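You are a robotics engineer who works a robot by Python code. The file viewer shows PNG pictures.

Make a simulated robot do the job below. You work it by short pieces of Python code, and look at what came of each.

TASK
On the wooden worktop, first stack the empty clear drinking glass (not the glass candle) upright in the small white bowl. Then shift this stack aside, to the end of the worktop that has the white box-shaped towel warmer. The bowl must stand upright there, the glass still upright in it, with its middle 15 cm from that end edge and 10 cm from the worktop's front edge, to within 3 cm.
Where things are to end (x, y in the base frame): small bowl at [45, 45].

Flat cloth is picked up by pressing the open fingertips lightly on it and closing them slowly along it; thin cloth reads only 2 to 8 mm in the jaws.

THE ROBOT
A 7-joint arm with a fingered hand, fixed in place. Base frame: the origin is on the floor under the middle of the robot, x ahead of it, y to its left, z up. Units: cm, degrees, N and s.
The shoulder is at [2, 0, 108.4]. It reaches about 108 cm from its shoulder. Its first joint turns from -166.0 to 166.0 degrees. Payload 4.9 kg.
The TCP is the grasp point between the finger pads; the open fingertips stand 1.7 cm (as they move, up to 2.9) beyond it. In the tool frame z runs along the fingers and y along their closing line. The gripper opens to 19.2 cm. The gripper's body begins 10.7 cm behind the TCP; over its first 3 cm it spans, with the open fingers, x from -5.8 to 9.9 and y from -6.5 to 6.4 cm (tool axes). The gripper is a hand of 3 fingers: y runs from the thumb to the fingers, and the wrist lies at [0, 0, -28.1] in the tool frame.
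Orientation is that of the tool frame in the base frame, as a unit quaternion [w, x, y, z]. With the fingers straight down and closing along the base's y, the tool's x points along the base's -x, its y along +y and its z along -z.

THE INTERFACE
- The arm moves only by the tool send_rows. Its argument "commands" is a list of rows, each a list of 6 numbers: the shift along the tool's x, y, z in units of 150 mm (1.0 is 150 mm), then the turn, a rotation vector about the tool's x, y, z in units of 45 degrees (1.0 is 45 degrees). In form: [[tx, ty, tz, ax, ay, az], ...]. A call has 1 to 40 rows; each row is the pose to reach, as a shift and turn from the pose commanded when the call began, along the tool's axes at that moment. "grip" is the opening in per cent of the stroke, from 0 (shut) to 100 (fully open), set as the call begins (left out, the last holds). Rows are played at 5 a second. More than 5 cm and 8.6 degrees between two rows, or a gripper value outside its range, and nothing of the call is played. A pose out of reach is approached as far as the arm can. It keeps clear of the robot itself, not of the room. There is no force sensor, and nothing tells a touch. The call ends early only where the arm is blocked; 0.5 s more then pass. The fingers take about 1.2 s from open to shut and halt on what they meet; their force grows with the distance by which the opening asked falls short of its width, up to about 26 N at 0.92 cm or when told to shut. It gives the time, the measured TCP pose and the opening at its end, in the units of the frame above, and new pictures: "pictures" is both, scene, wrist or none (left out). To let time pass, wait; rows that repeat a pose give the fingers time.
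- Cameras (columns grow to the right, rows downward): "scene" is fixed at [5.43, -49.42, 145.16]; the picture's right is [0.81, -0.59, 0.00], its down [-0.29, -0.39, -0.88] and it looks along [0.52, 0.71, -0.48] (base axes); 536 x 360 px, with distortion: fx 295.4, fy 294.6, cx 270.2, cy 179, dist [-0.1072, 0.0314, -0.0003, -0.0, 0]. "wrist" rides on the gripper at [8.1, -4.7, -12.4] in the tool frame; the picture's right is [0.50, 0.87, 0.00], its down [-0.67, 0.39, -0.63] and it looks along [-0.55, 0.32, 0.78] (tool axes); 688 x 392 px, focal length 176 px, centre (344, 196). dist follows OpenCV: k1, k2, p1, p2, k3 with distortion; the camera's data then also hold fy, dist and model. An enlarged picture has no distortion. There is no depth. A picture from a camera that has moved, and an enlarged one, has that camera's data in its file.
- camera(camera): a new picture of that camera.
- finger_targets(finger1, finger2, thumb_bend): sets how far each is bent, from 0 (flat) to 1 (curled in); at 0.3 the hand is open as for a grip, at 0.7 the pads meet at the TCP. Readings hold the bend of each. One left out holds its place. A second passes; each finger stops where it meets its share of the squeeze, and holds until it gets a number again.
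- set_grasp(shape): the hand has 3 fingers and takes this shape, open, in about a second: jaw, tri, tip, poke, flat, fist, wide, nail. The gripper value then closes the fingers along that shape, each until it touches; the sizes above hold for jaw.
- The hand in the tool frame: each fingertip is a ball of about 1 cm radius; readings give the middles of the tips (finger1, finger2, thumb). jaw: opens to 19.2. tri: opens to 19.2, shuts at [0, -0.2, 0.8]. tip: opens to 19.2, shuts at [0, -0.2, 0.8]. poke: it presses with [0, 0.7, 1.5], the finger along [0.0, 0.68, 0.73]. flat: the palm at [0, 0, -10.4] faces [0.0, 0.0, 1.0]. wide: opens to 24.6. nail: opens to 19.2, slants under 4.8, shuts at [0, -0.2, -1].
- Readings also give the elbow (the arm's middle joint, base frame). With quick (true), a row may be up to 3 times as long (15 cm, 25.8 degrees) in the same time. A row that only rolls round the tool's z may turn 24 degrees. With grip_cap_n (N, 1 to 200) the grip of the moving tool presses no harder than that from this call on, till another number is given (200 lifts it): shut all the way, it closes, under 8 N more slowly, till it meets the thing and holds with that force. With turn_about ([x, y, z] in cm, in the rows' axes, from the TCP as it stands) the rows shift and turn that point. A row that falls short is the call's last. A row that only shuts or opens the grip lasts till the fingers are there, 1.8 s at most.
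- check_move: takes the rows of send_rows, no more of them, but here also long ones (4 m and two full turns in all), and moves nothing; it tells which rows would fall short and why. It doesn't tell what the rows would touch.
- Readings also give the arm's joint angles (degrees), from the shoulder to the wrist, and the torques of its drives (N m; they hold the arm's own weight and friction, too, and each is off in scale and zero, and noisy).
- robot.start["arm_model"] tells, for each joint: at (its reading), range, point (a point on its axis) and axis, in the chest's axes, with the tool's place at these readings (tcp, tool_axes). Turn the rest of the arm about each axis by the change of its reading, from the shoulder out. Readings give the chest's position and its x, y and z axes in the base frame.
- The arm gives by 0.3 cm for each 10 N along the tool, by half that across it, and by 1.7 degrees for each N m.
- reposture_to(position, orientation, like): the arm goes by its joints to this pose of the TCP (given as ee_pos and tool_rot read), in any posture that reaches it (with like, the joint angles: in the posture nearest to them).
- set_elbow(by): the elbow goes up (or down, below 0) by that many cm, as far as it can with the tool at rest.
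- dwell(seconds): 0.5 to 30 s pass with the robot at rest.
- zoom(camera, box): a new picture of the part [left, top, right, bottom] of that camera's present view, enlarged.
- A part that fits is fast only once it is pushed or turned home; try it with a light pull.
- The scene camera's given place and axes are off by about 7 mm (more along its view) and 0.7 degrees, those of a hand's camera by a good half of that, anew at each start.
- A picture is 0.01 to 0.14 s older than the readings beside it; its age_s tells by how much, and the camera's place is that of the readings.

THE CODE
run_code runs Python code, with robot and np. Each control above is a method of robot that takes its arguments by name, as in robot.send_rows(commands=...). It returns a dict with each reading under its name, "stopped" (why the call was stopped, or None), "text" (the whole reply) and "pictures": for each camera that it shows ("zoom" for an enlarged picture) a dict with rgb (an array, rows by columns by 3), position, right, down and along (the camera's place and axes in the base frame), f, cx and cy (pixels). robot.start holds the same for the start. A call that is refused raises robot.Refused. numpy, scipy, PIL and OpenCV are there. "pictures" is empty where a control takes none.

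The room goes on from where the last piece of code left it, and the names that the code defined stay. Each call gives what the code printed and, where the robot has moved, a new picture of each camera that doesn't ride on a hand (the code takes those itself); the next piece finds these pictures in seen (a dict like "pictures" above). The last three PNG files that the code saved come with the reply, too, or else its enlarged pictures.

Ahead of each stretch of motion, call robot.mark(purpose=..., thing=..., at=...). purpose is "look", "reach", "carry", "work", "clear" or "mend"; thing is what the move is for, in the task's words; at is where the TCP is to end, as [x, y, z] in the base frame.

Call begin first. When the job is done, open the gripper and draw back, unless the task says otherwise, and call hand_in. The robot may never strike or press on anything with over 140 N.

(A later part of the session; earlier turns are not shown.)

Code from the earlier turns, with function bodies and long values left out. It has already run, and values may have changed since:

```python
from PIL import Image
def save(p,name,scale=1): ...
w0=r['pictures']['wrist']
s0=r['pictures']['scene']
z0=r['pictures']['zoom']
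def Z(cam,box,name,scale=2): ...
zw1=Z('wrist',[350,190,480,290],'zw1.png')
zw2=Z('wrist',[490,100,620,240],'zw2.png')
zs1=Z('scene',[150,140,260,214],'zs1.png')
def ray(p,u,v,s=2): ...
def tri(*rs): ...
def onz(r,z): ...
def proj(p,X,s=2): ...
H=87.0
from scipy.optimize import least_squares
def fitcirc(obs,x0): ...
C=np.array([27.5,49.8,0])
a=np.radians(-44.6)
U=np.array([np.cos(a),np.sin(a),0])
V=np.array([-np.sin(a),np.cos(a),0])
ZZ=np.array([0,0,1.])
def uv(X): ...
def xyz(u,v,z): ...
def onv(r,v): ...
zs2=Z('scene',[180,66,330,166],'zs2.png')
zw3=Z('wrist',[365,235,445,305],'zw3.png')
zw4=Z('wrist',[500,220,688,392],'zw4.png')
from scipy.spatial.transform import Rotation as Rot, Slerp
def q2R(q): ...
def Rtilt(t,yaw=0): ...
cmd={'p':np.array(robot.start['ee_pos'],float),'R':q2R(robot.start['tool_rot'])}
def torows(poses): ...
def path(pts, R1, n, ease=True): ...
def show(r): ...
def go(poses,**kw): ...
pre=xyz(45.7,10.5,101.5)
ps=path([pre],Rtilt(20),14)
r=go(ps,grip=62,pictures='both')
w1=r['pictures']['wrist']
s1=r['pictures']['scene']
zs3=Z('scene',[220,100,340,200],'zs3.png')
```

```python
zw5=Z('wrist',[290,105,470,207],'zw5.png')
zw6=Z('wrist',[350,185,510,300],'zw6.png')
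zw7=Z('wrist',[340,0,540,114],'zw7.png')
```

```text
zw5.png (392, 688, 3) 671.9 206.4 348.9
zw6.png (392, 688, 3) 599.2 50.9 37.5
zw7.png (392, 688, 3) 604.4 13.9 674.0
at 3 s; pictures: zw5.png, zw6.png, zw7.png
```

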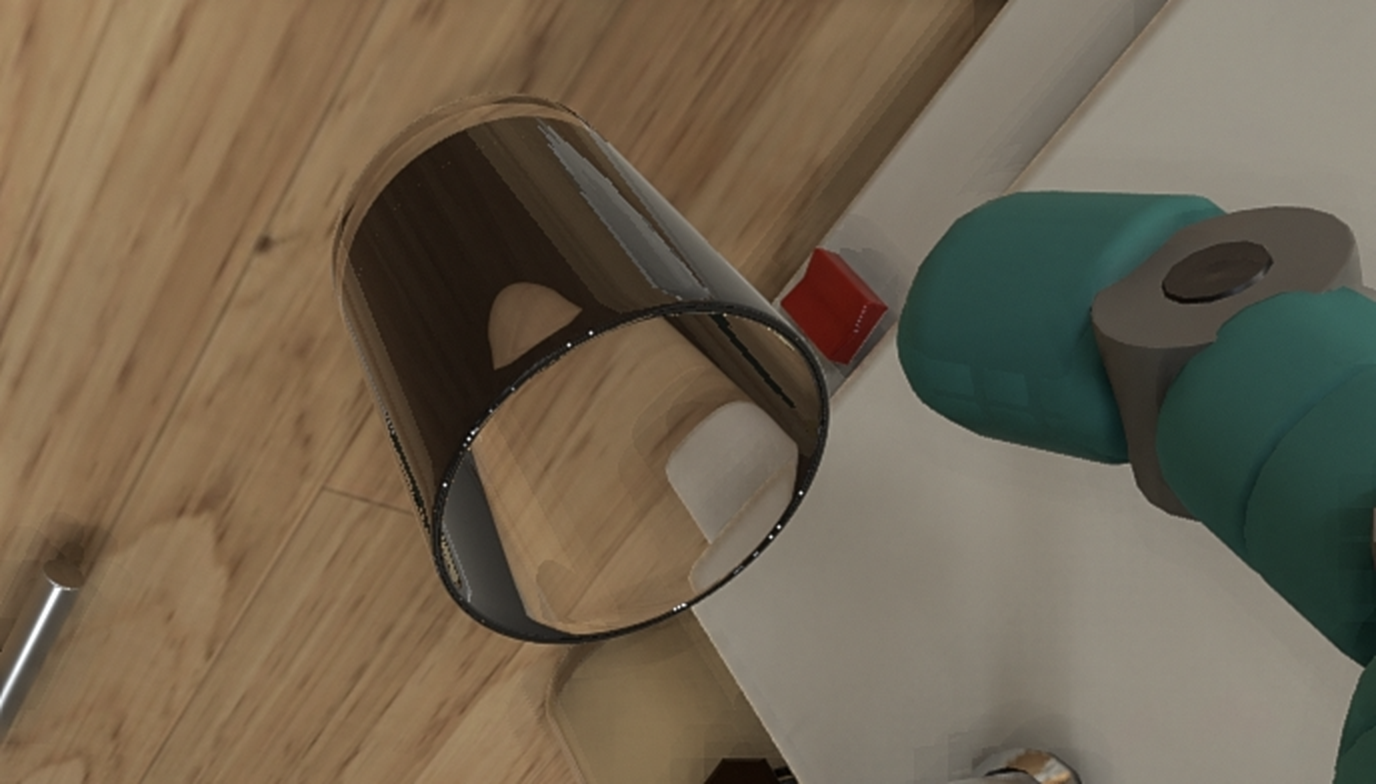

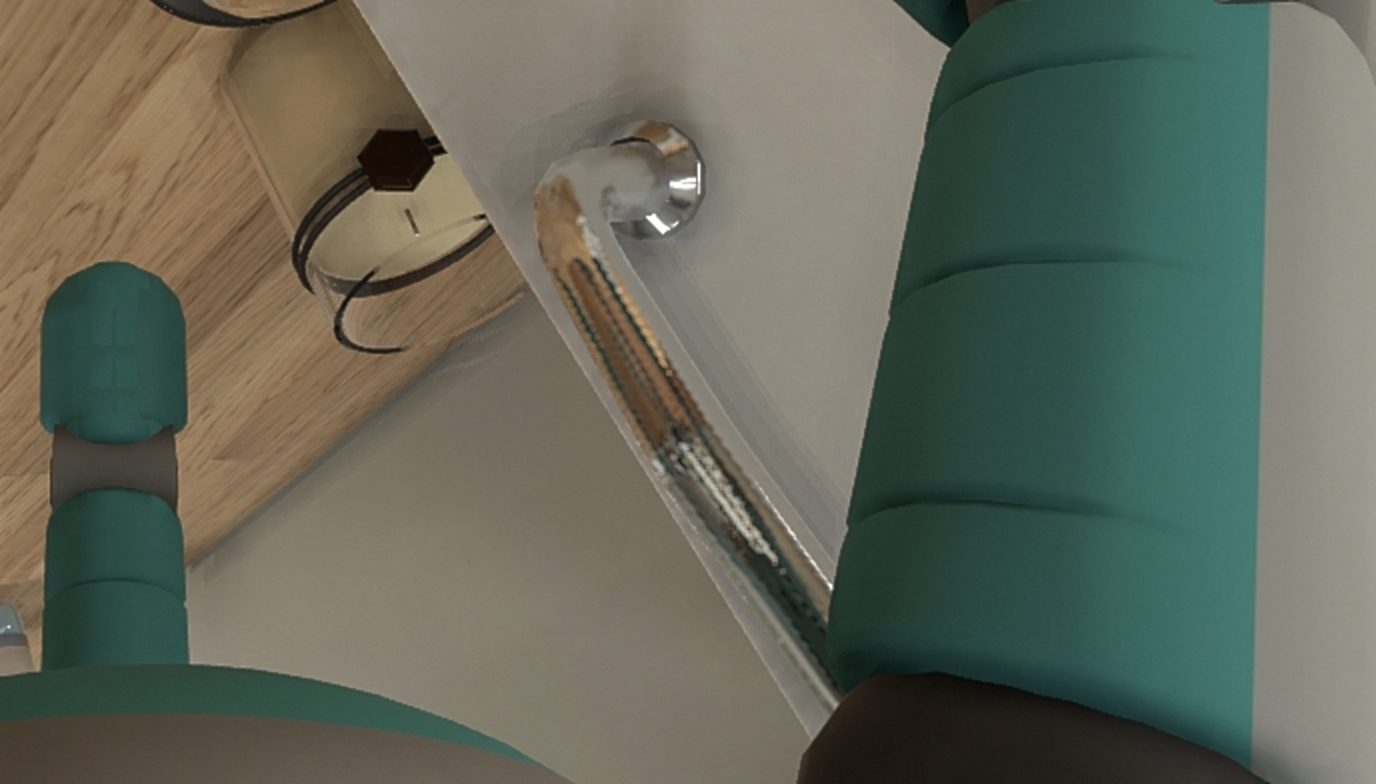

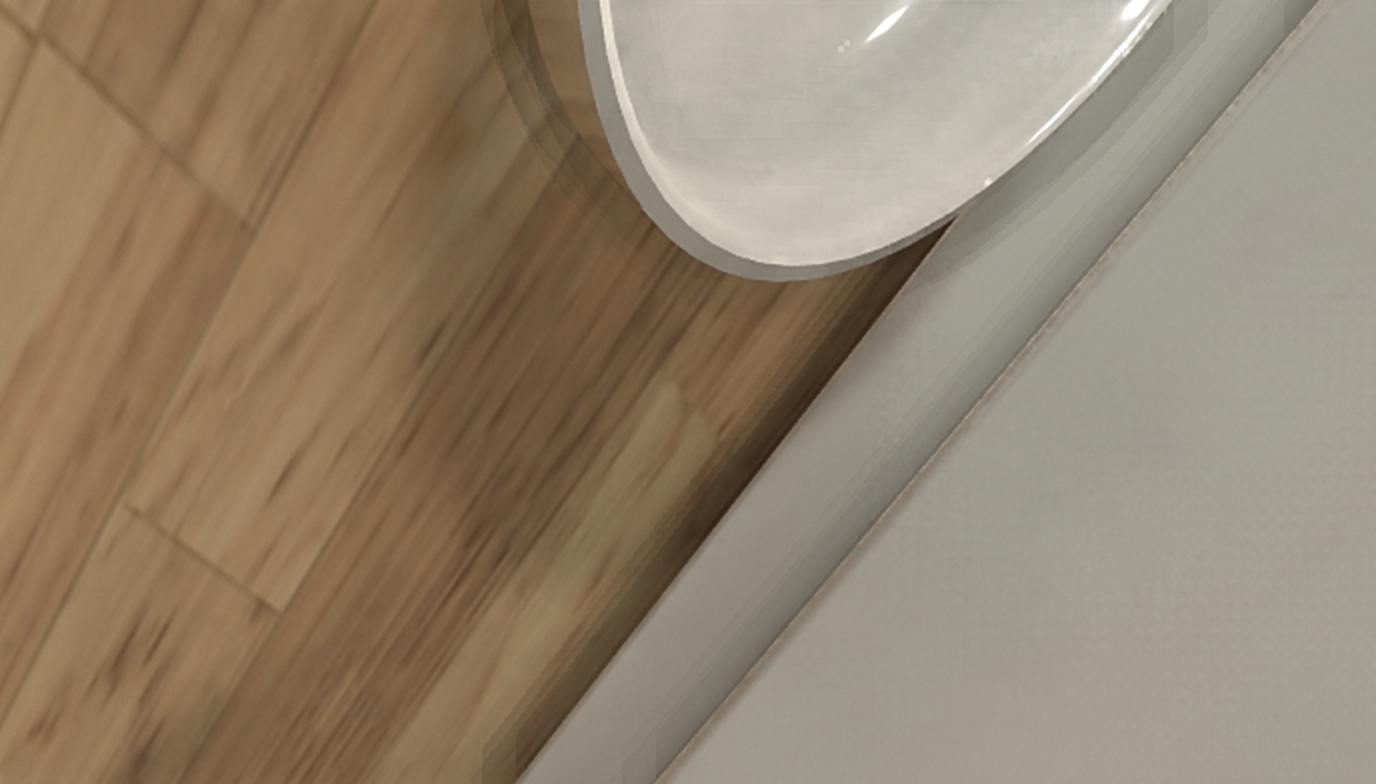

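```python
def T(n,*obs):
    X,e=tri(*[ray(*o) for o in obs]); print(n,X,'uv',uv(X),e); return X
T('joint1',(zw1,634,246),(zw7,281,612)); T('joint1b',(zw1,631,179),(zw7,125,506)); T('joint2',(zw1,737,153),(zw7,250,231));T('joint2b',(zw1,735,75),(zw7,37,40))
T('dot',(zw1,395,220),(zw5,263,244)); T('j4',(zw1,293,308),(zw5,323,489))
T('lighter',(zw1,186,261),(zw5,63,573))
T('ring',(zw3,610,474),(zw6,655,180)); T('ring',(z0,669,157),(zw6,655,180))
T('tag',(zw3,303,346),(zw6,396,158))
# line intersection for the door's bottom edge & handle bar
def plane(p,a,b):
    o,d1=ray(p,*a);_,d2=ray(p,*b); n=np.cross(d1,d2); return o,n/np.linalg.norm(n)
def hit(r,pl):
    o,d=r; return o+d*((pl[0]-o)@pl[1])/(d@pl[1])
pl=plane(zw3,(660,150),(1288,57))
print('door bottom',[uv(hit(ray(*q),pl)) for q in [(zw7,1325,2),(zw7,660,782),(zw5,1170,2),(zw5,1015,188)]])
pl=plane(zw3,(645,43),(920,2))
print('plinth bottom',[uv(hit(ray(*q),pl)) for q in [(zw7,955,218),(zw7,518,782),(zw5,1008,2),(zw5,835,225)]])
pl=plane(zw3,(612,470),(660,650))
print('handle bar',[uv(hit(ray(*q),pl)) for q in [(zw6,570,230),(zw6,610,330),(zw6,685,450),(zw6,760,560),(zw6,820,640)]])
gobs=[(zw5,[(431,535),(450,598),(500,634),(565,644),(680,613),(775,540),(815,475),(830,410),(810,345),(760,309),(700,300),(600,322),(520,375),(460,440)]),(zw3,[(380,148),(420,200),(500,218),(600,195),(660,120),(630,72),(550,52),(450,70)])]
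gx,e=fitcirc(gobs,[72,30,95,3.5]); print('glass',gx,uv(gx[:3]),e)
bobs=[(zw7,[(598,2),(615,90),(650,185),(715,245),(790,266),(880,250),(990,188),(1090,90)]),(zw1,[(850,290),(880,225),(960,170),(1060,147),(880,338),(950,355),(1030,346)])]
bx,e=fitcirc(bobs,[58,42,91,5.5]); print('bowl',bx,uv(bx[:3]),e)
bobs2=[(zs3,[(139,494),(336,488),(245,445),(235,532),(175,458),(305,458),(170,522),(310,518)])]
bx2,e=fitcirc(bobs+bobs2,[58,42,91,5.5]); print('bowl',bx2,uv(bx2[:3]),e)
print('glass base',[np.linalg.norm(onz(ray(zw5,*q),87.2)[:2]-gx[:2]) for q in [(333,270),(350,195),(420,120),(500,94),(570,110)]])
print('front edge',[uv(onz(ray(w1,*q),87)) for q in [(437,5),(426,150),(415,300)]],[uv(onz(ray(w1,*q),87)) for q in [(443,5),(430,150),(419,300)]])
```

```text
joint1 [66.87 35.14 87.83] uv [38.33 17.21 87.83] [0.12, 0.12]
joint1b [64.08 32.3  87.9 ] uv [38.33 13.23 87.9 ] [0.17, 0.17]
joint2 [61.13 35.06 87.63] uv [34.3  13.12 87.63] [0.16, 0.16]
joint2b [58.27 32.02 87.7 ] uv [34.39  8.94 87.7 ] [0.15, 0.15]
dot [70.44 25.8  87.93] uv [47.43 13.06 87.93] [0.12, 0.12]
j4 [76.73 25.18 88.12] uv [52.34 17.04 88.12] [0.13, 0.13]
lighter [75.55 19.19 89.03] uv [55.71 11.94 89.03] [0.06, 0.06]
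ring [ 74.71  33.26 102.96] uv [ 45.23  21.37 102.96] [0.07, 0.07]
ring [ 74.55  33.2  103.03] uv [ 45.16  21.22 103.03] [0.08, 0.08]
tag [84.26 31.98 95.35] uv [52.92 27.17 95.35] [0.04, 0.04]
door bottom [array([25.89, 22.28, 93.84]), array([36.99, 22.4 , 93.7 ]), array([35.87, 22.24, 93.81]), array([39.23, 22.52, 93.62])]
plinth bottom [array([28.07, 23.62, 89.45]), array([38.44, 24.31, 88.8 ]), array([37.06, 24.13, 88.95]), array([42.13, 24.44, 88.66])]
handle bar [array([ 45.28,  17.83, 104.38]), array([ 45.27,  17.16, 106.11]), array([ 45.23,  17.02, 107.87]), array([ 45.2 ,  17.04, 109.28]), array([ 45.17,  17.15, 110.22])]
glass [72.13 29.94 96.13  3.59] [45.72 17.2  96.13] [-0.05  0.01  0.06  0.11  0.16  0.13  0.02 -0.02 -0.05 -0.06 -0.08 -0.06
 -0.11 -0.06 -0.12 -0.21 -0.1  -0.03  0.06  0.17  0.14  0.09]
bowl [57.45 43.   92.22  5.58] [26.1  16.18 92.22] [-0.04 -0.03  0.05  0.04  0.05  0.05  0.04 -0.12 -0.05  0.01  0.07 -0.05
 -0.06 -0.05  0.1 ]
bowl [57.66 43.46 91.77  5.57] [25.93 16.66 91.77] [ 0.08  0.07  0.11  0.05  0.03  0.02 -0.   -0.16 -0.06 -0.04  0.02 -0.05
  0.01  0.1   0.31  0.07 -0.04 -0.03 -0.12  0.01 -0.42 -0.12  0.16]
glass base [np.float64(2.940072078505497), np.float64(2.5883277947373187), np.float64(2.4266226100244745), np.float64(2.599151132656303), np.float64(2.948882037152564)]
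front edge [array([40.14, -0.7 , 87.  ]), array([46.05, -0.63, 87.  ]), array([55.64, -0.51, 87.  ])] [array([40.02, -0.5 , 87.  ]), array([45.97, -0.47, 87.  ]), array([55.56, -0.3 , 87.  ])]
at 3 s; pictures: none, as the robot has not moved
```

```python
R0=q2R(robot.start['tool_rot']); R1=q2R(r['tool_rot'])
for p in (w0,zw1,zw2,zw3,zw4): p['grp']='w'; p['Rt']=R0
for p in (w1,zw5,zw6,zw7): p['grp']='w'; p['Rt']=R1
for p in (s0,s1,z0,zs1,zs2,zs3): p['grp']='s'
def corr(p,c):
    q=dict(p)
    if p['grp']=='w':
        Rt=p['Rt']; dR=Rt*Rot.from_rotvec(c[3:6],degrees=True)*Rt.inv(); q['position']=np.array(p['position'])+Rt.apply(c[:3])
    else:
        dR=Rot.from_rotvec(c[9:12],degrees=True); q['position']=np.array(p['position'])+c[6:9]
    for k in ('right','down','along'): q[k]=dR.apply(p[k])
    return q
PT={ 'j1':(1,[(zw1,634,246),(zw7,281,612),(z0,523,448),(zs1,1033,416),(zs3,454,564)]),
 'j1b':(1,[(zw1,631,179),(zw7,125,506),(z0,517,482)]),
 'j2':(1,[(zw1,737,153),(zw7,250,231),(z0,434,480),(zs3,368,596)]),
 'j2b':(1,[(zw1,735,75),(zw7,37,40)]),
 'dot':(1,[(zw1,395,220),(zw5,263,244)]),
 'j4':(1,[(zw1,293,308),(zw5,323,489),(zs3,705,580)]),
 'knot':(1,[(zw1,216,110),(z0,792,581),(zs3,704,689)]),
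 'j3':(1,[(z0,805,596),(zw1,190,92)]),
 'corner':(1,[(zs1,121,529),(zw2,813,214)]),
 'cornerB':(0,[(zs1,139,610),(zw2,728,180)]),
 'lighter':(0,[(zw1,186,261),(zw5,63,573),(z0,856,503),(zs3,764,616)]),
 'ring':(0,[(zw3,610,474),(zw6,655,180),(z0,669,157),(zs2,767,536)]),
 'tag':(0,[(zw3,303,346),(zw6,396,158),(z0,818,260)]),
 'wick':(0,[(zw3,243,417),(zw6,417,233),(zs3,770,362)]),
 'B':(0,[(zs2,270,241),(zw4,852,563)]),
}
tips=lambda rr:[np.array(rr['ee_pos'])+q2R(rr['tool_rot']).apply(t) for t in rr['fingertips']]
t0=tips(robot.start); t1=tips(r)
print([proj(z0,t) for t in t0],[proj(zs3,t) for t in t1],[proj(zw5,t) for t in t1],[proj(zw6,t) for t in t1],[proj(zw1,t) for t in t0])
def BA(PT,KN=[],verbose=True):
    names=list(PT); X0=np.concatenate([tri(*[ray(*o) for o in PT[n][1]])[0] for n in names])
    def res(x):
        c=x[:12];Hh=x[12]; out=list(c[:3]/0.25)+list(c[3:6]/0.25)+list(c[6:9]/0.5)+list(c[9:12]/0.45); cache={}
        def cp(p):
            if id(p) not in cache: cache[id(p)]=corr(p,c)
            return cache[id(p)]
        for i,n in enumerate(names):
            X=x[13+3*i:16+3*i]
            if PT[n][0]: out.append((X[2]-Hh)/0.03)
            for p,u_,v_ in PT[n][1]: out+=list((proj(cp(p),X)[0]-[u_,v_])/2.5)
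        for X,p,u_,v_,sg in KN: out+=list((proj(cp(p),X)[0]-[u_,v_])/sg)
        return np.array(out)
    s=least_squares(res,np.r_[np.zeros(12),87.5,X0],loss='soft_l1')
    cov=np.linalg.inv(s.jac.T@s.jac); sd=np.sqrt(np.diag(cov))
    if verbose:
        print('c',s.x[:12],'sd',sd[:12],'H',s.x[12],sd[12],'rms',np.sqrt(np.mean(s.fun[12:]**2)))
        for i,n in enumerate(names): print(n,s.x[13+3*i:16+3*i],uv(s.x[13+3*i:16+3*i]),sd[13+3*i:16+3*i])
    return s.x[:12],s.x[12]
cal,Hh=BA(PT)
```

```text
[array([[369.52, 345.12]]), array([[782.6 , 216.73]]), array([[912.57, 453.72]])] [array([[470.02, 352.79]]), array([[699.14, 369.32]]), array([[562.87, 505.32]])] [array([[990.51, 319.57]]), array([[400.13, 965.15]]), array([[-182.74,  315.12]])] [array([[ 617.  , -262.31]]), array([[ 90.5 , 313.42]]), array([[-429.3 , -266.27]])] [array([[1118.6 , -523.19]]), array([[137.25, 465.02]]), array([[-854.59, -524.84]])]
c [ 0.14 -0.33 -0.08  0.02  0.04  0.05  0.16  0.19 -0.44  0.27  0.11 -0.21] sd [0.23 0.19 0.25 0.16 0.15 0.2  0.44 0.42 0.51 0.26 0.2  0.22] H 87.64534864518386 0.3232480327541436 rms 4.848482517294846
j1 [66.7  35.03 87.64] [38.28 17.01 87.64] [0.21 0.22 0.32]
j1b [63.97 32.19 87.65] [38.33 13.07 87.65] [0.2  0.21 0.32]
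j2 [60.9  34.84 87.64] [34.28 12.8  87.64] [0.21 0.22 0.32]
j2b [58.04 31.83 87.65] [34.36  8.65 87.65] [0.2  0.22 0.32]
dot [70.37 25.65 87.65] [47.48 12.91 87.65] [0.19 0.18 0.32]
j4 [76.92 25.05 87.65] [52.57 17.07 87.65] [0.2  0.17 0.32]
knot [69.04 16.34 87.65] [53.07  5.34 87.65] [0.21 0.18 0.32]
j3 [68.7  15.01 87.65] [53.77  4.16 87.65] [0.2  0.17 0.32]
corner [27.63 48.81 87.65] [ 0.79 -0.62 87.65] [0.31 0.39 0.32]
cornerB [27.57 48.6  84.1 ] [ 0.89 -0.81 84.1 ] [0.31 0.51 0.42]
lighter [75.63 18.94 88.59] [55.94 11.82 88.59] [0.18 0.15 0.32]
ring [ 75.08  33.44 102.64] [ 45.37  21.76 102.64] [0.23 0.22 0.29]
tag [84.69 32.05 94.89] [53.19 27.51 94.89] [0.26 0.2  0.32]
wick [88.4  32.37 95.4 ] [55.61 30.35 95.4 ] [0.27 0.2  0.32]
B [ 55.31  52.03 118.39] [ 18.23  21.12 118.39] [0.39 0.81 0.3 ]
at 3 s; pictures: none, as the robot has not moved
```

```python
for n,(fl,obs) in PT.items():
    X,e=tri(*[ray(corr(p,cal),a_,b_) for p,a_,b_ in obs]); print(n,uv(X),[np.round(proj(corr(p,cal),X)[0]-[a_,b_],0) for p,a_,b_ in obs])
```

```text
j1 [37.41 16.67 87.36] [array([ 21., -15.]), array([  9., -60.]), array([-17.,   6.]), array([ 90., -33.]), array([-18.,   6.])]
j1b [38.39 13.02 87.75] [array([-2.,  1.]), array([-2.,  4.]), array([-3.,  0.])]
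j2 [34.25 12.78 87.65] [array([1., 0.]), array([ 1., -4.]), array([1., 1.]), array([ 1., -1.])]
j2b [34.37  8.64 87.66] [array([-0.,  0.]), array([-0.,  0.])]
dot [47.49 12.91 87.64] [array([ 0., -0.]), array([0., 1.])]
j4 [52.59 17.11 87.62] [array([-2., -0.]), array([1., 0.]), array([-1., -0.])]
knot [53.06  5.06 87.9 ] [array([-1.,  1.]), array([-0., -0.]), array([-0.,  0.])]
j3 [53.75  4.03 87.78] [array([ 0., -0.]), array([ 0., -0.])]
corner [ 0.79 -0.62 87.65] [array([1., 0.]), array([1., 0.])]
cornerB [ 0.87 -0.77 84.07] [array([-1., -1.]), array([-2., -0.])]
lighter [55.96 11.87 88.58] [array([-1., -3.]), array([2., 1.]), array([-0., -1.]), array([-0., -1.])]
ring [ 45.35  21.68 102.69] [array([2., 3.]), array([-1.,  1.]), array([1., 1.]), array([-0.,  1.])]
tag [53.21 27.57 94.85] [array([-1., -2.]), array([ 1., -0.]), array([-0., -1.])]
wick [55.6  30.34 95.42] [array([0., 0.]), array([-0.,  0.]), array([0., 0.])]
B [ 18.27  21.06 118.42] [array([-0.,  1.]), array([0., 1.])]
at 3 s; pictures: none, as the robot has not moved
```

```python
PT['j1']=(1,[(zw1,634,246),(zw7,281,612),(z0,523,448),(zs3,454,564)])
cal,Hh=BA(PT)
K=lambda p:corr(p,cal)
gx,e=fitcirc([(K(p),q) for p,q in gobs]+[(K(z0),[(598,314),(738,317),(667,283),(667,346)])],[72,30,95,3.5]); print('glass',gx,uv(gx[:3]),e)
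bx,e=fitcirc([(K(p),q) for p,q in bobs+bobs2],[58,42,91,5.5]); print('bowl',bx,uv(bx[:3]),e)
print('glass base',[np.linalg.norm(onz(ray(K(zw5),*q),Hh+0.2)[:2]-gx[:2]).round(2) for q in [(333,270),(350,195),(420,120),(500,94),(570,110)]])
pl=plane(K(zw3),(660,150),(1288,57))
print('door bottom',[uv(hit(ray(K(q[0]),*q[1:]),pl)) for q in [(zw7,1325,2),(zw7,660,782),(zw5,1170,2),(zw5,1015,188)]])
pl=plane(K(zw3),(612,470),(660,650))
print('handle bar',[uv(hit(ray(K(q[0]),*q[1:]),pl)) for q in [(zw6,570,230),(zw6,610,330),(zw6,685,450),(zw6,760,560),(zw6,820,640)]])
pl=plane(K(z0),(665,140),(665,60))
print('handle bar',[uv(hit(ray(K(q[0]),*q[1:]),pl)) for q in [(zw6,570,230),(zw6,610,330),(zw6,685,450),(zw6,760,560),(zw6,820,640)]])
print('door right edge',[uv(hit(ray(K(zw6),*q),plane(K(zw3),(432,260),(487,580)))) for q in [(355,2),(520,275),(815,730)]])
print('front edge',[uv(onz(ray(K(w1),*q),Hh)) for q in [(443,5),(430,150),(419,300)]])
import cv2
def overlay(p,pts,name,s=2):
    im=np.ascontiguousarray(cv2.resize(p['rgb'].astype(np.uint8),None,fx=s,fy=s,interpolation=cv2.INTER_CUBIC))
    for X in pts:
        for q in proj(K(p),X,s):
            if np.all(np.abs(q)<5000): cv2.circle(im,(int(q[0]),int(q[1])),1,(255,0,0),-1)
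    Image.fromarray(im).save(name)
def circ(c,rad,n=60): t=np.linspace(0,2*np.pi,n,endpoint=False); return np.array(c)+rad*np.c_[np.cos(t),np.sin(t),0*t]
def sph(p,c,rad=1.0):
    d=np.array(c)-K(p)['position']; d/=np.linalg.norm(d); e1=np.cross(d,[0.3,0.2,1]); e1/=np.linalg.norm(e1); e2=np.cross(d,e1); t=np.linspace(0,2*np.pi,30)
    return np.array(c)+rad*(np.outer(np.cos(t),e1)+np.outer(np.sin(t),e2))
things=[circ(gx[:3],gx[3]),circ([gx[0],gx[1],Hh+.2],3.1),circ(bx[:3],bx[3]),circ([bx[0],bx[1],Hh],2.4)]
overlay(zs3,things+[sph(zs3,t) for t in t1],'o1.png'); overlay(w1,things+[sph(w1,t) for t in t1],'o2.png')
```

```text
c [ 0.13 -0.33 -0.07  0.01  0.05  0.05  0.19  0.21 -0.38  0.25  0.14 -0.2 ] sd [0.22 0.19 0.25 0.16 0.15 0.2  0.45 0.42 0.49 0.25 0.19 0.23] H 87.66034249898065 0.3219923513930932 rms 0.3781794816492515
j1 [66.72 35.03 87.66] [38.29 17.02 87.66] [0.21 0.22 0.32]
j1b [63.97 32.19 87.66] [38.33 13.06 87.66] [0.2  0.21 0.32]
j2 [60.9  34.83 87.66] [34.29 12.79 87.66] [0.2  0.22 0.32]
j2b [58.05 31.82 87.66] [34.37  8.65 87.66] [0.2  0.22 0.32]
dot [70.37 25.65 87.66] [47.48 12.9  87.66] [0.19 0.18 0.32]
j4 [76.91 25.05 87.66] [52.56 17.07 87.66] [0.2  0.17 0.32]
knot [69.02 16.34 87.66] [53.06  5.33 87.66] [0.21 0.18 0.32]
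j3 [68.69 15.01 87.66] [53.76  4.15 87.66] [0.2  0.17 0.32]
corner [27.62 48.82 87.66] [ 0.78 -0.61 87.66] [0.31 0.39 0.32]
cornerB [27.56 48.66 84.08] [ 0.84 -0.77 84.08] [0.31 0.51 0.42]
lighter [75.62 18.95 88.59] [55.93 11.82 88.59] [0.17 0.15 0.32]
ring [ 75.06  33.42 102.65] [ 45.36  21.73 102.65] [0.24 0.22 0.29]
tag [84.67 32.04 94.91] [53.18 27.5  94.91] [0.26 0.2  0.32]
wick [88.39 32.36 95.41] [55.6  30.33 95.41] [0.27 0.2  0.32]
B [ 55.33  52.09 118.39] [ 18.21  21.17 118.39] [0.39 0.8  0.3 ]
glass [72.07 29.84 95.95  3.63] [45.75 17.08 95.95] [-0.03 -0.03 -0.04 -0.03  0.01  0.01 -0.04 -0.03  0.    0.03  0.04  0.07
  0.    0.03 -0.02 -0.06  0.01 -0.01 -0.08 -0.01 -0.02  0.01 -0.12  0.03
  0.2   0.09]
bowl [57.25 42.57 92.34  5.47] [26.26 15.74 92.34] [-0.16 -0.16 -0.09 -0.1  -0.08 -0.03  0.   -0.1   0.1   0.15  0.18  0.03
  0.08  0.06  0.19 -0.02  0.12  0.08 -0.11  0.04 -0.26 -0.21  0.28]
glass base [np.float64(3.12), np.float64(3.13), np.float64(3.14), np.float64(3.15), np.float64(3.16)]
door bottom [array([25.95, 21.61, 94.1 ]), array([36.86, 21.71, 93.97]), array([35.75, 21.55, 94.08]), array([39.06, 21.82, 93.89])]
handle bar [array([ 45.43,  18.07, 104.06]), array([ 45.42,  17.37, 105.86]), array([ 45.38,  17.23, 107.68]), array([ 45.35,  17.24, 109.14]), array([ 45.32,  17.36, 110.11])]
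handle bar [array([ 45.4 ,  18.  , 104.09]), array([ 45.42,  17.36, 105.86]), array([ 45.39,  17.24, 107.68]), array([ 45.35,  17.25, 109.14]), array([ 45.32,  17.35, 110.11])]
door right edge [array([48.7 , 22.04, 94.64]), array([ 48.79,  22.09, 102.26]), array([ 48.92,  22.71, 110.62])]
front edge [array([39.79, -0.76, 87.66]), array([45.57, -0.74, 87.66]), array([54.87, -0.58, 87.66])]
at 3 s; pictures: o1.png, o2.png
```

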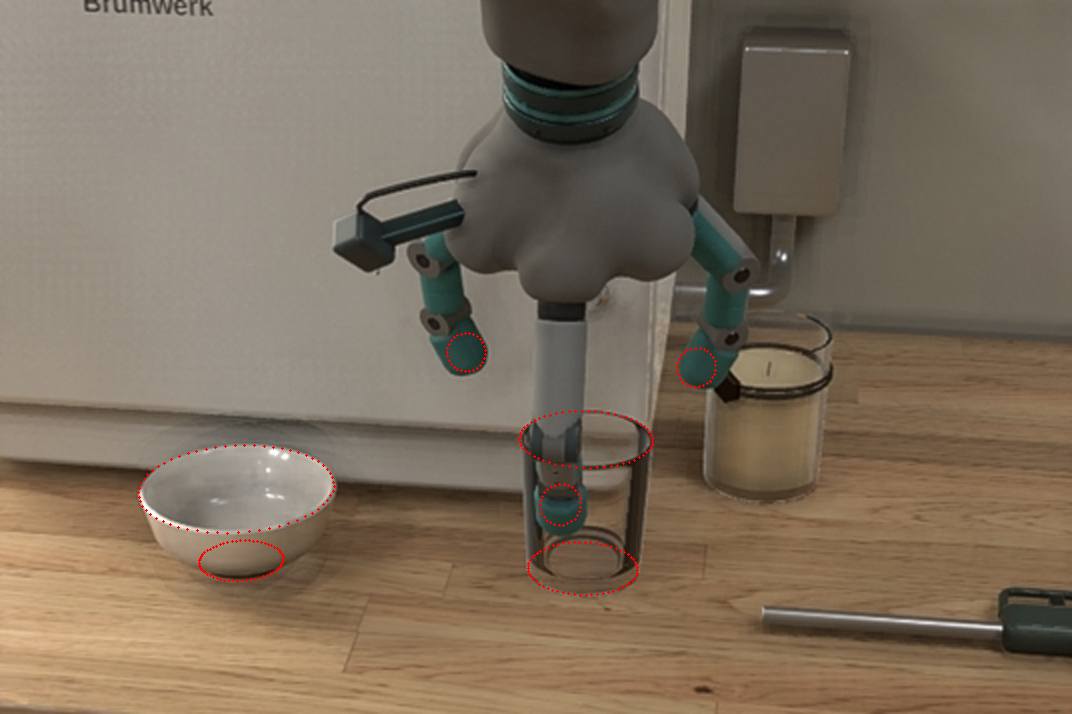

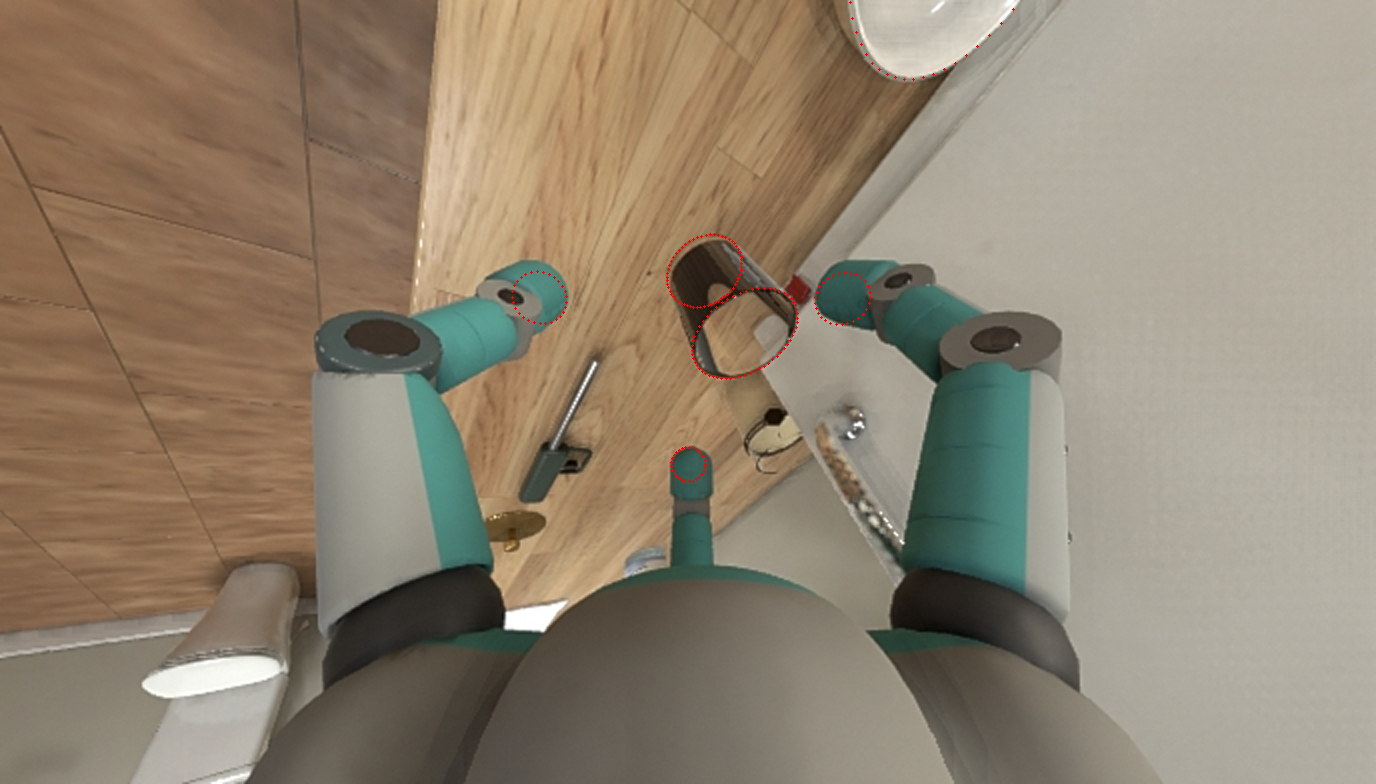

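```python
G=uv(gx[:3]); TH=25
Rg=Rtilt(TH)
mid=xyz(G[0]+0.05,G[1]+0.5,G[2]-1.0)
pg=mid-Rg.apply([0,2.62,0.8]); print(uv(pg))
robot.mark(purpose='reach',thing='empty clear drinking glass',at=list(map(float,pg)))
r=go(path([pg],Rg,8),grip=55,grip_cap_n=12,pictures='both'); r2=r
def tag(p,rr=None):
    if rr is None: p['grp']='s'
    else: p['grp']='w'; p['Rt']=q2R(rr['tool_rot'])
    return p
w2=tag(r['pictures']['wrist'],r)
zw8=tag(Z('wrist',[240,100,470,290],'zw8.png'),r)
zs4=tag(Z('scene',[240,110,330,190],'zs4.png'))
overlay(zw8,things+[sph(zw8,t) for t in tips(r)],'zw8.png'); overlay(zs4,things+[sph(zs4,t) for t in tips(r)],'zs4.png'); save(w2,'w2.png',2)
print([uv(t)-G for t in tips(r)])
```

```text
[45.8  14.87 94.56]
{'stopped': None, 'time_s': 5.1, 'ee_pos': [70.52, 28.16, 94.59], 'tool_rot': [0.083, 0.371, 0.903, 0.198], 'finger_gap': 10.53, 'bend': [0.48, 0.48, 0.48], 'fingertips': [[5.44, 3.1, 0.74], [-5.41, 3.15, 0.74], [-0.05, -6.3, 0.77]], 'joint angles': [-24.3, 27.6, 15.2, 71.2, 12.5, 43.4, -28.5], 'joint torques': [-0.71, -25.24, -29.46, -11.32, -0.63, -0.61, -0.02]}
uv [45.83 14.8  94.59]
zw8.png (392, 688, 3) 362.7 321.3 198.1
zs4.png (357, 536, 3) 1304.4 201.7 308.3
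[array([-5.36,  0.85, -0.74]), array([ 5.49,  0.87, -0.69]), array([ 0.13, -7.68, -4.7 ])]
at 5 s; pictures: scene, zw8.png, zs4.png, w2.png
```

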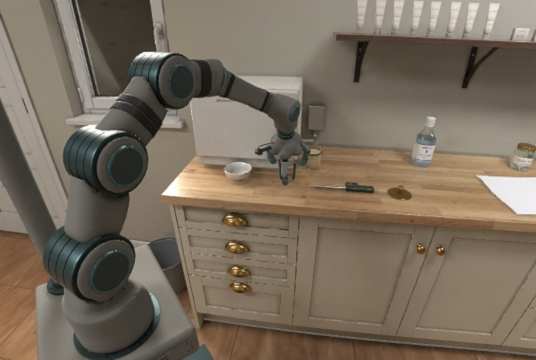

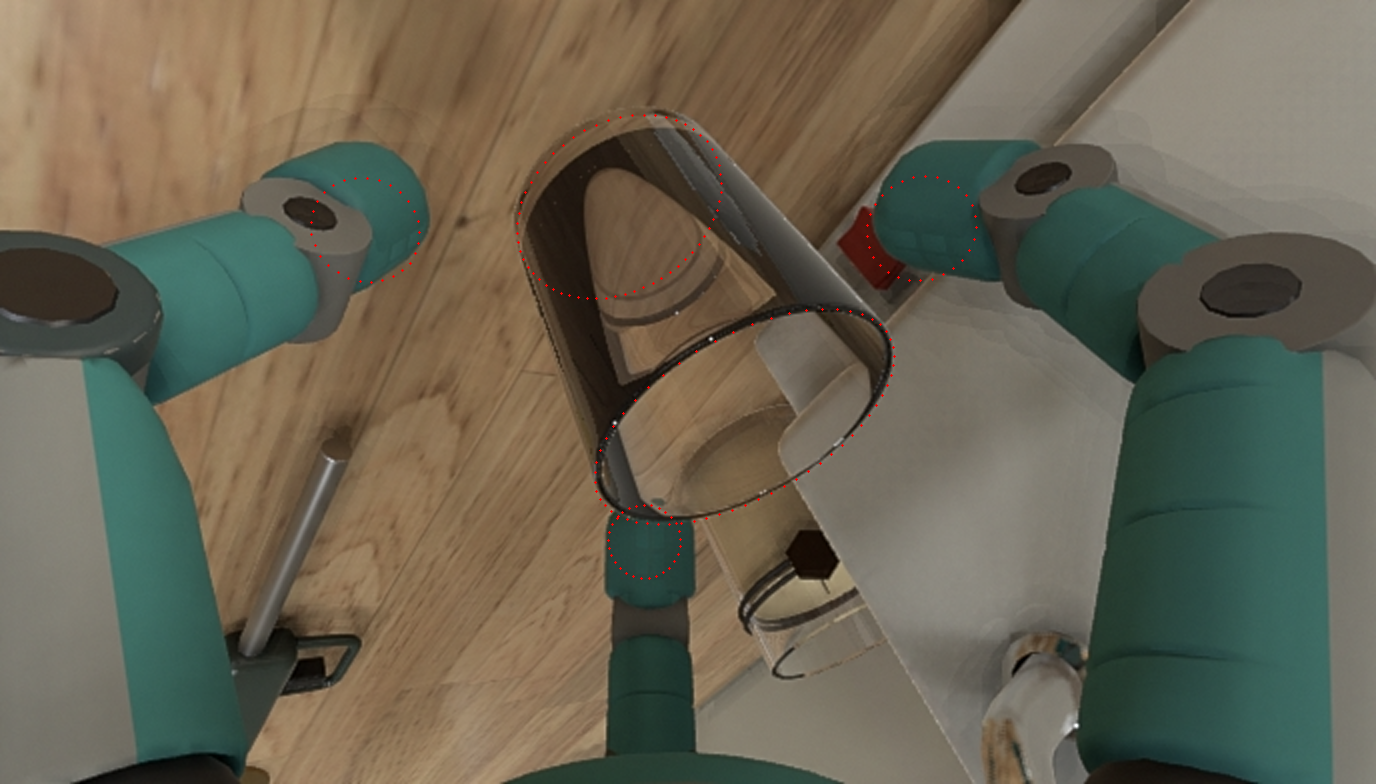

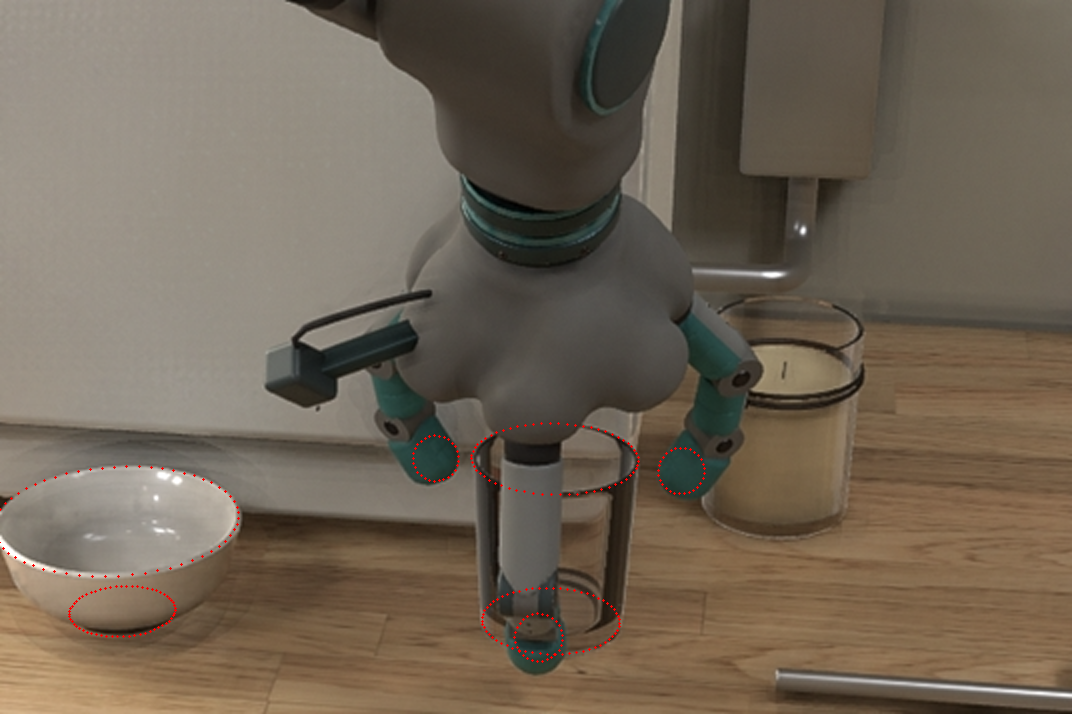

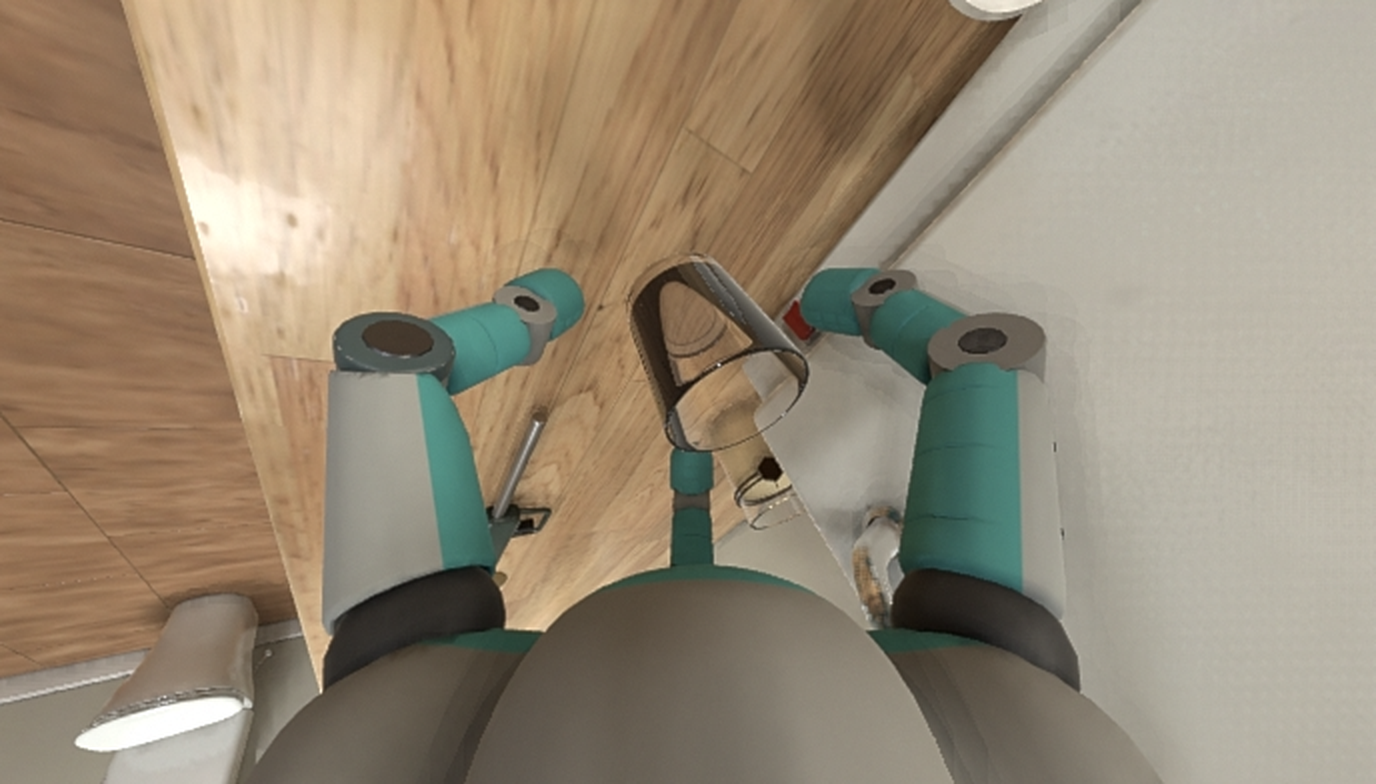

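```python
r=robot.finger_targets(finger1=0.56,finger2=0.56,thumb_bend=0.635); show(r); r3=r
zw9=tag(Z('wrist',[240,100,470,290],'zw9.png'),r)
zs5=tag(Z('scene',[240,110,330,190],'zs5.png'))
overlay(zw9,things+[sph(zw9,t) for t in tips(r)],'zw9.png'); overlay(zs5,things+[sph(zs5,t) for t in tips(r)],'zs5.png')
print([uv(t)-G for t in tips(r)])
```

```text
{'stopped': None, 'time_s': 6.4, 'ee_pos': [70.63, 28.32, 94.72], 'tool_rot': [0.084, 0.371, 0.903, 0.198], 'finger_gap': 5.86, 'bend': [0.54, 0.54, 0.61], 'fingertips': [[4.24, 2.28, 0.86], [-4.24, 2.39, 0.9], [0.05, -3.74, 1.01]], 'joint angles': [-24.3, 27.5, 15.2, 71.2, 12.5, 43.3, -28.6], 'joint torques': [-0.01, -23.2, -27.93, -10.39, -0.67, -0.27, -0.14]}
uv [45.79 14.99 94.72]
zw9.png (392, 688, 3) 362.7 321.3 198.1
zs5.png (357, 536, 3) 1304.4 201.7 308.3
[array([-4.19,  0.35, -1.07]), array([ 4.29,  0.44, -1.02]), array([-0.  , -5.06, -3.71])]
at 6 s; pictures: scene, zw9.png, zs5.png
```

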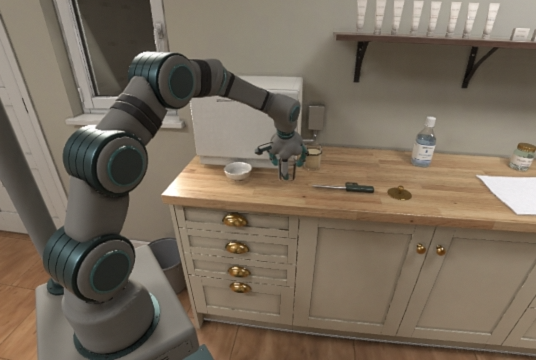

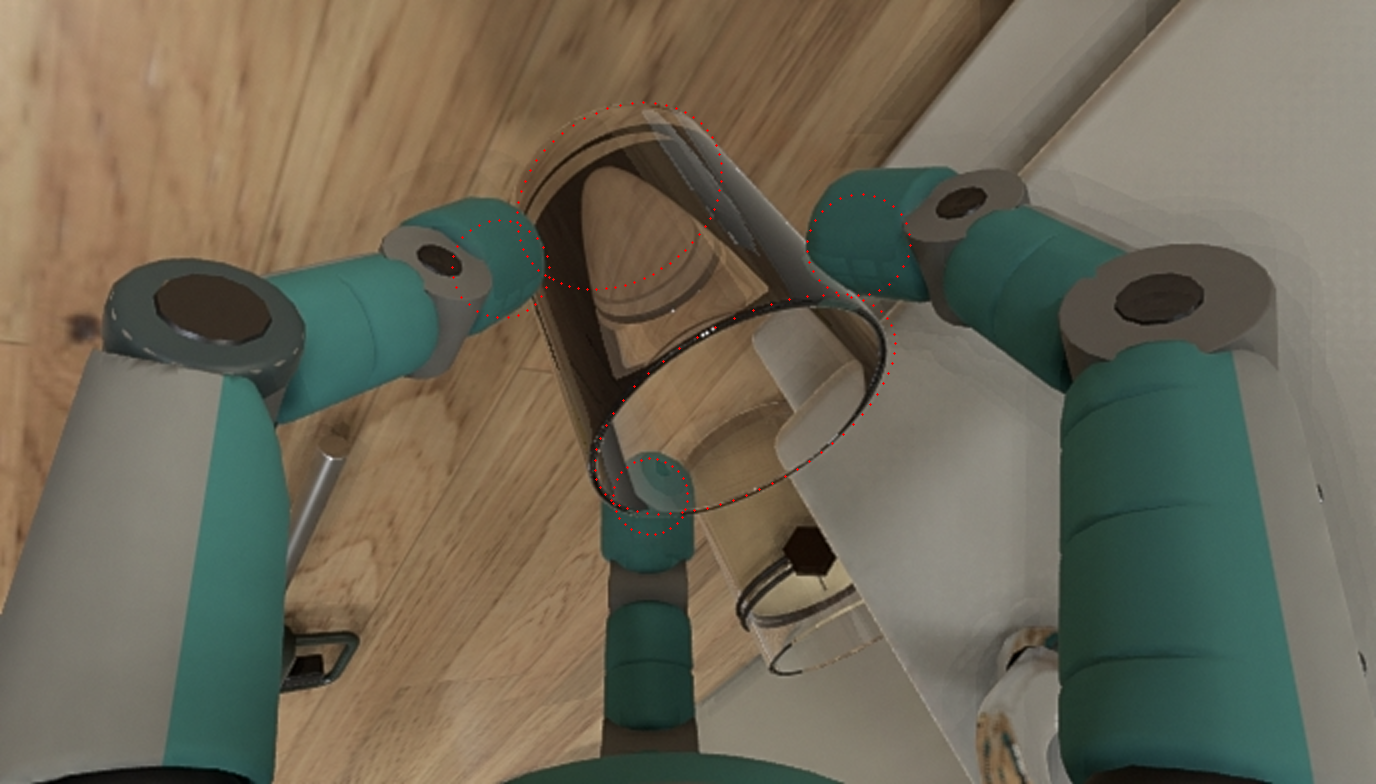

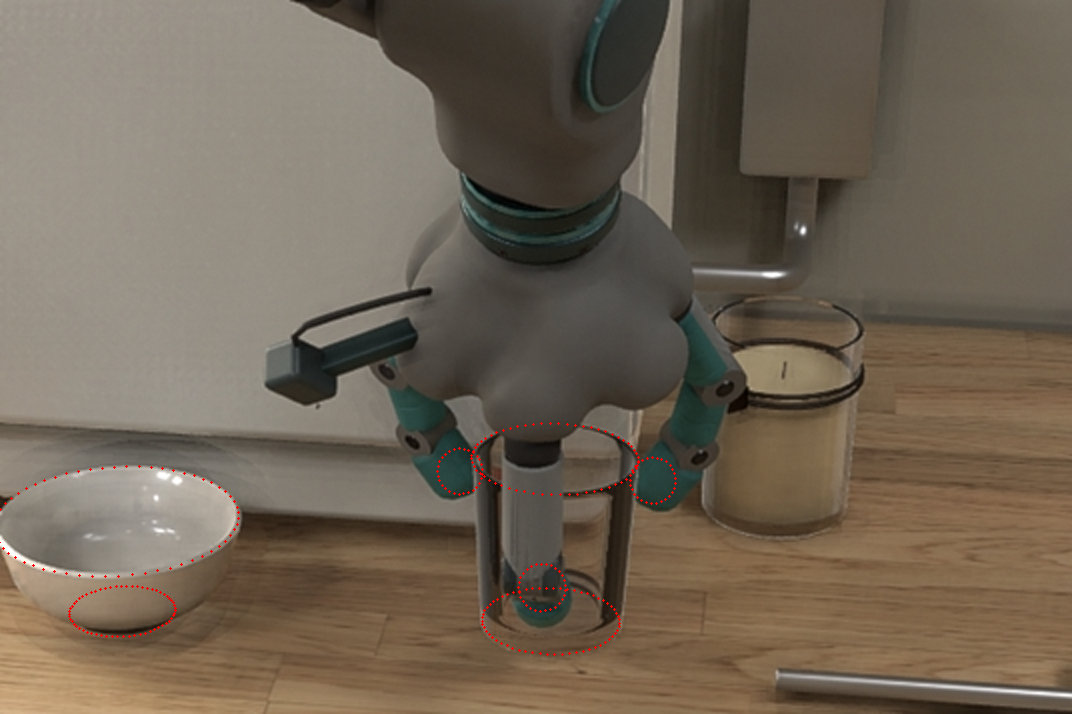

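```python
rr=robot.camera(camera='wrist'); print(rr['text'])
zw10=tag(Z('wrist',[270,115,385,185],'zw10.png'),r)
```

```text
taken
zw10.png (392, 688, 3) 984.4 436.4 453.6
at 6 s; pictures: zw10.png
```

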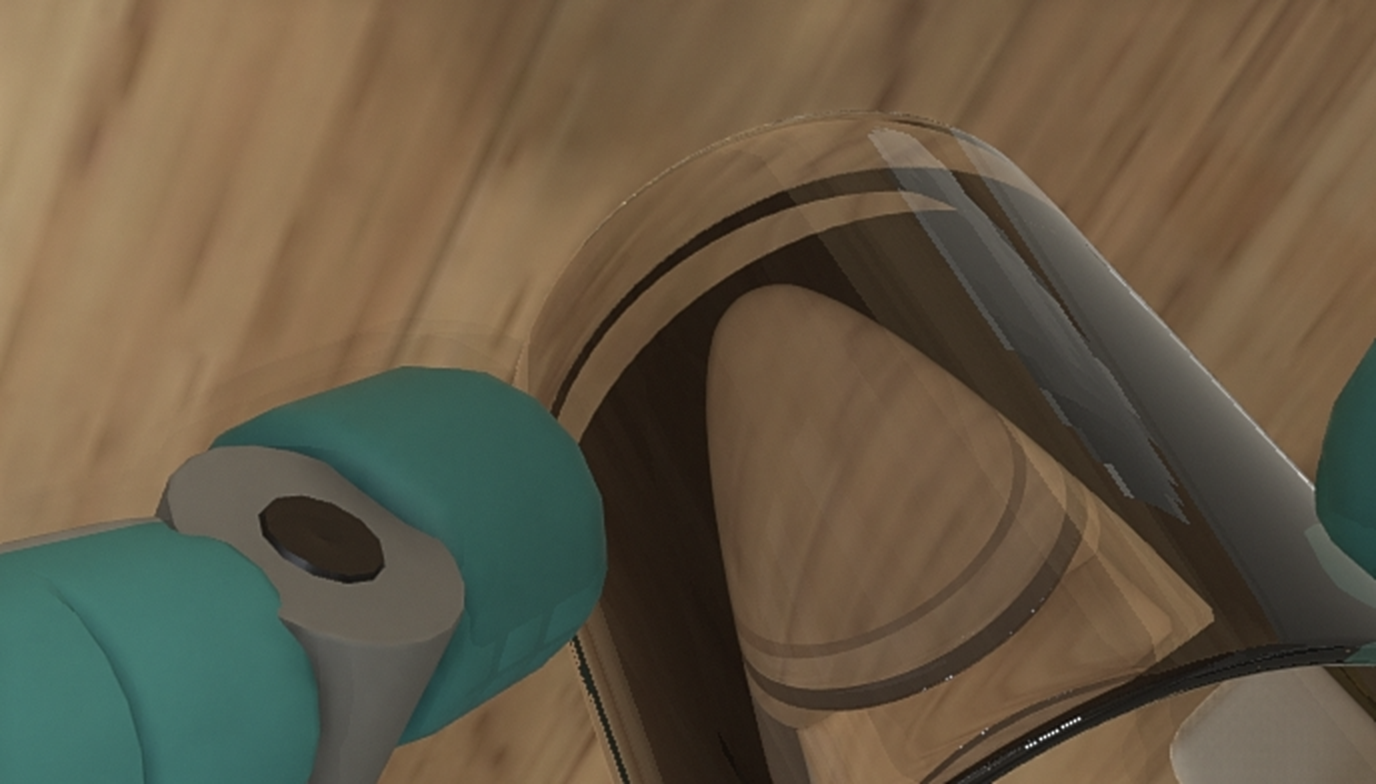

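```python
zb=tag(Z('scene',[215,155,262,186],'zb.png'))
```

```text
zb.png (357, 536, 3) 3350.4 628.8 276.0
at 6 s; pictures: zb.png
```

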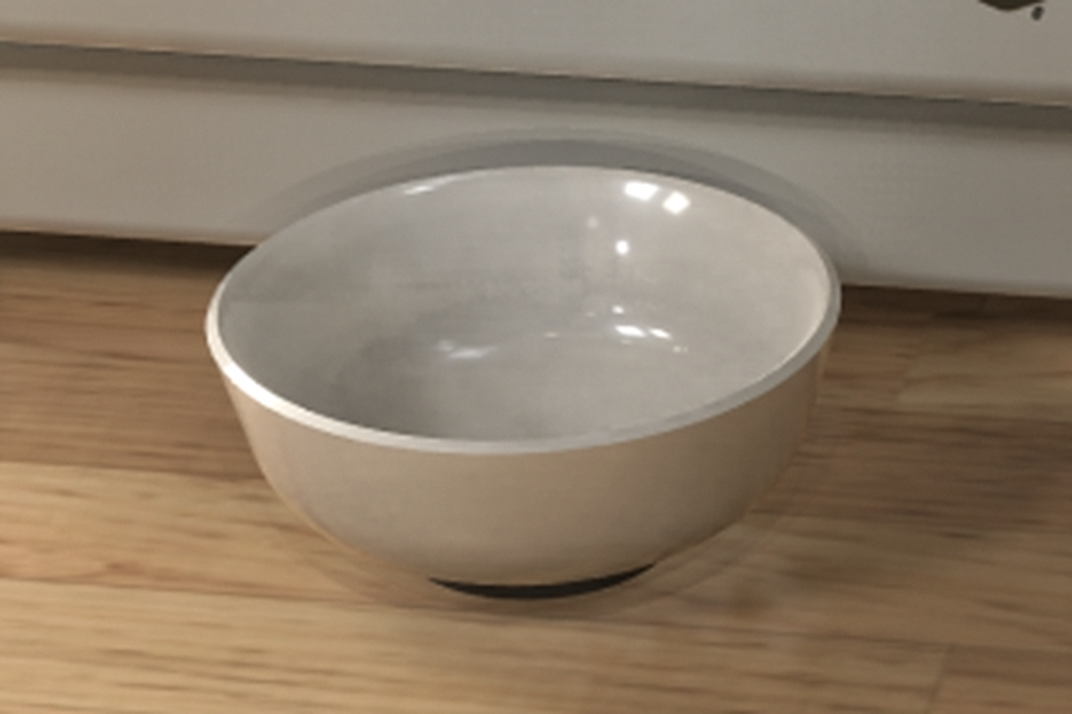

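```python
rimo=[(205,325),(250,250),(330,207),(440,176),(560,166),(700,183),(800,230),(840,298),(815,352),(740,405),(640,440),(520,454),(400,447),(300,422),(235,382)]
bx3,e=fitcirc([(K(zb),rimo),(K(zw7),[(579,2),(597,110),(640,205),(705,262),(780,282),(880,260)])],[57,42,92,5.6]); print(bx3,uv(bx3[:3]),e)
sil=[(222,380),(240,425),(265,475),(300,515),(350,547),(430,578),(520,585),(600,576),(655,564),(720,530),(770,490),(803,440),(818,390)]
for z in np.arange(0.25,4.6,0.25):
    d=[np.linalg.norm(onz(ray(K(zb),*q),Hh+z)[:2]-bx3[:2]) for q in sil]; print(round(z,2),round(min(d[:6]),2),round(min(d[7:]),2),round(d[6],2))
print('foot',[np.linalg.norm(onz(ray(K(zb),*q),Hh)[:2]-bx3[:2]).round(2) for q in [(432,580),(480,595),(540,598),(600,590),(652,568)]])
```

```text
[57.33 42.6  92.27  5.53] [26.29 15.81 92.27] [-0.02 -0.01 -0.02  0.05  0.07  0.04 -0.05 -0.02 -0.01  0.03  0.1   0.05
 -0.01 -0.02 -0.05 -0.03 -0.01 -0.01 -0.03 -0.02 -0.02]
0.25 2.6 2.3 2.23
0.5 2.92 2.71 2.68
0.75 3.27 3.14 3.13
1.0 3.64 3.57 3.58
1.25 3.96 4.01 4.03
1.5 4.23 4.3 4.48
1.75 4.5 4.56 4.94
2.0 4.71 4.77 5.39
2.25 4.82 4.87 5.84
2.5 4.95 4.99 6.29
2.75 5.06 5.06 6.75
3.0 5.09 5.09 7.2
3.25 5.16 5.17 7.65
3.5 5.28 5.29 8.1
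3.75 5.3 5.45 8.56
4.0 5.35 5.65 9.01
4.25 5.44 5.88 9.46
4.5 5.57 6.14 9.92
foot [np.float64(2.34), np.float64(2.29), np.float64(2.26), np.float64(2.34), np.float64(2.42)]
at 6 s; pictures: none, as the robot has not moved
```

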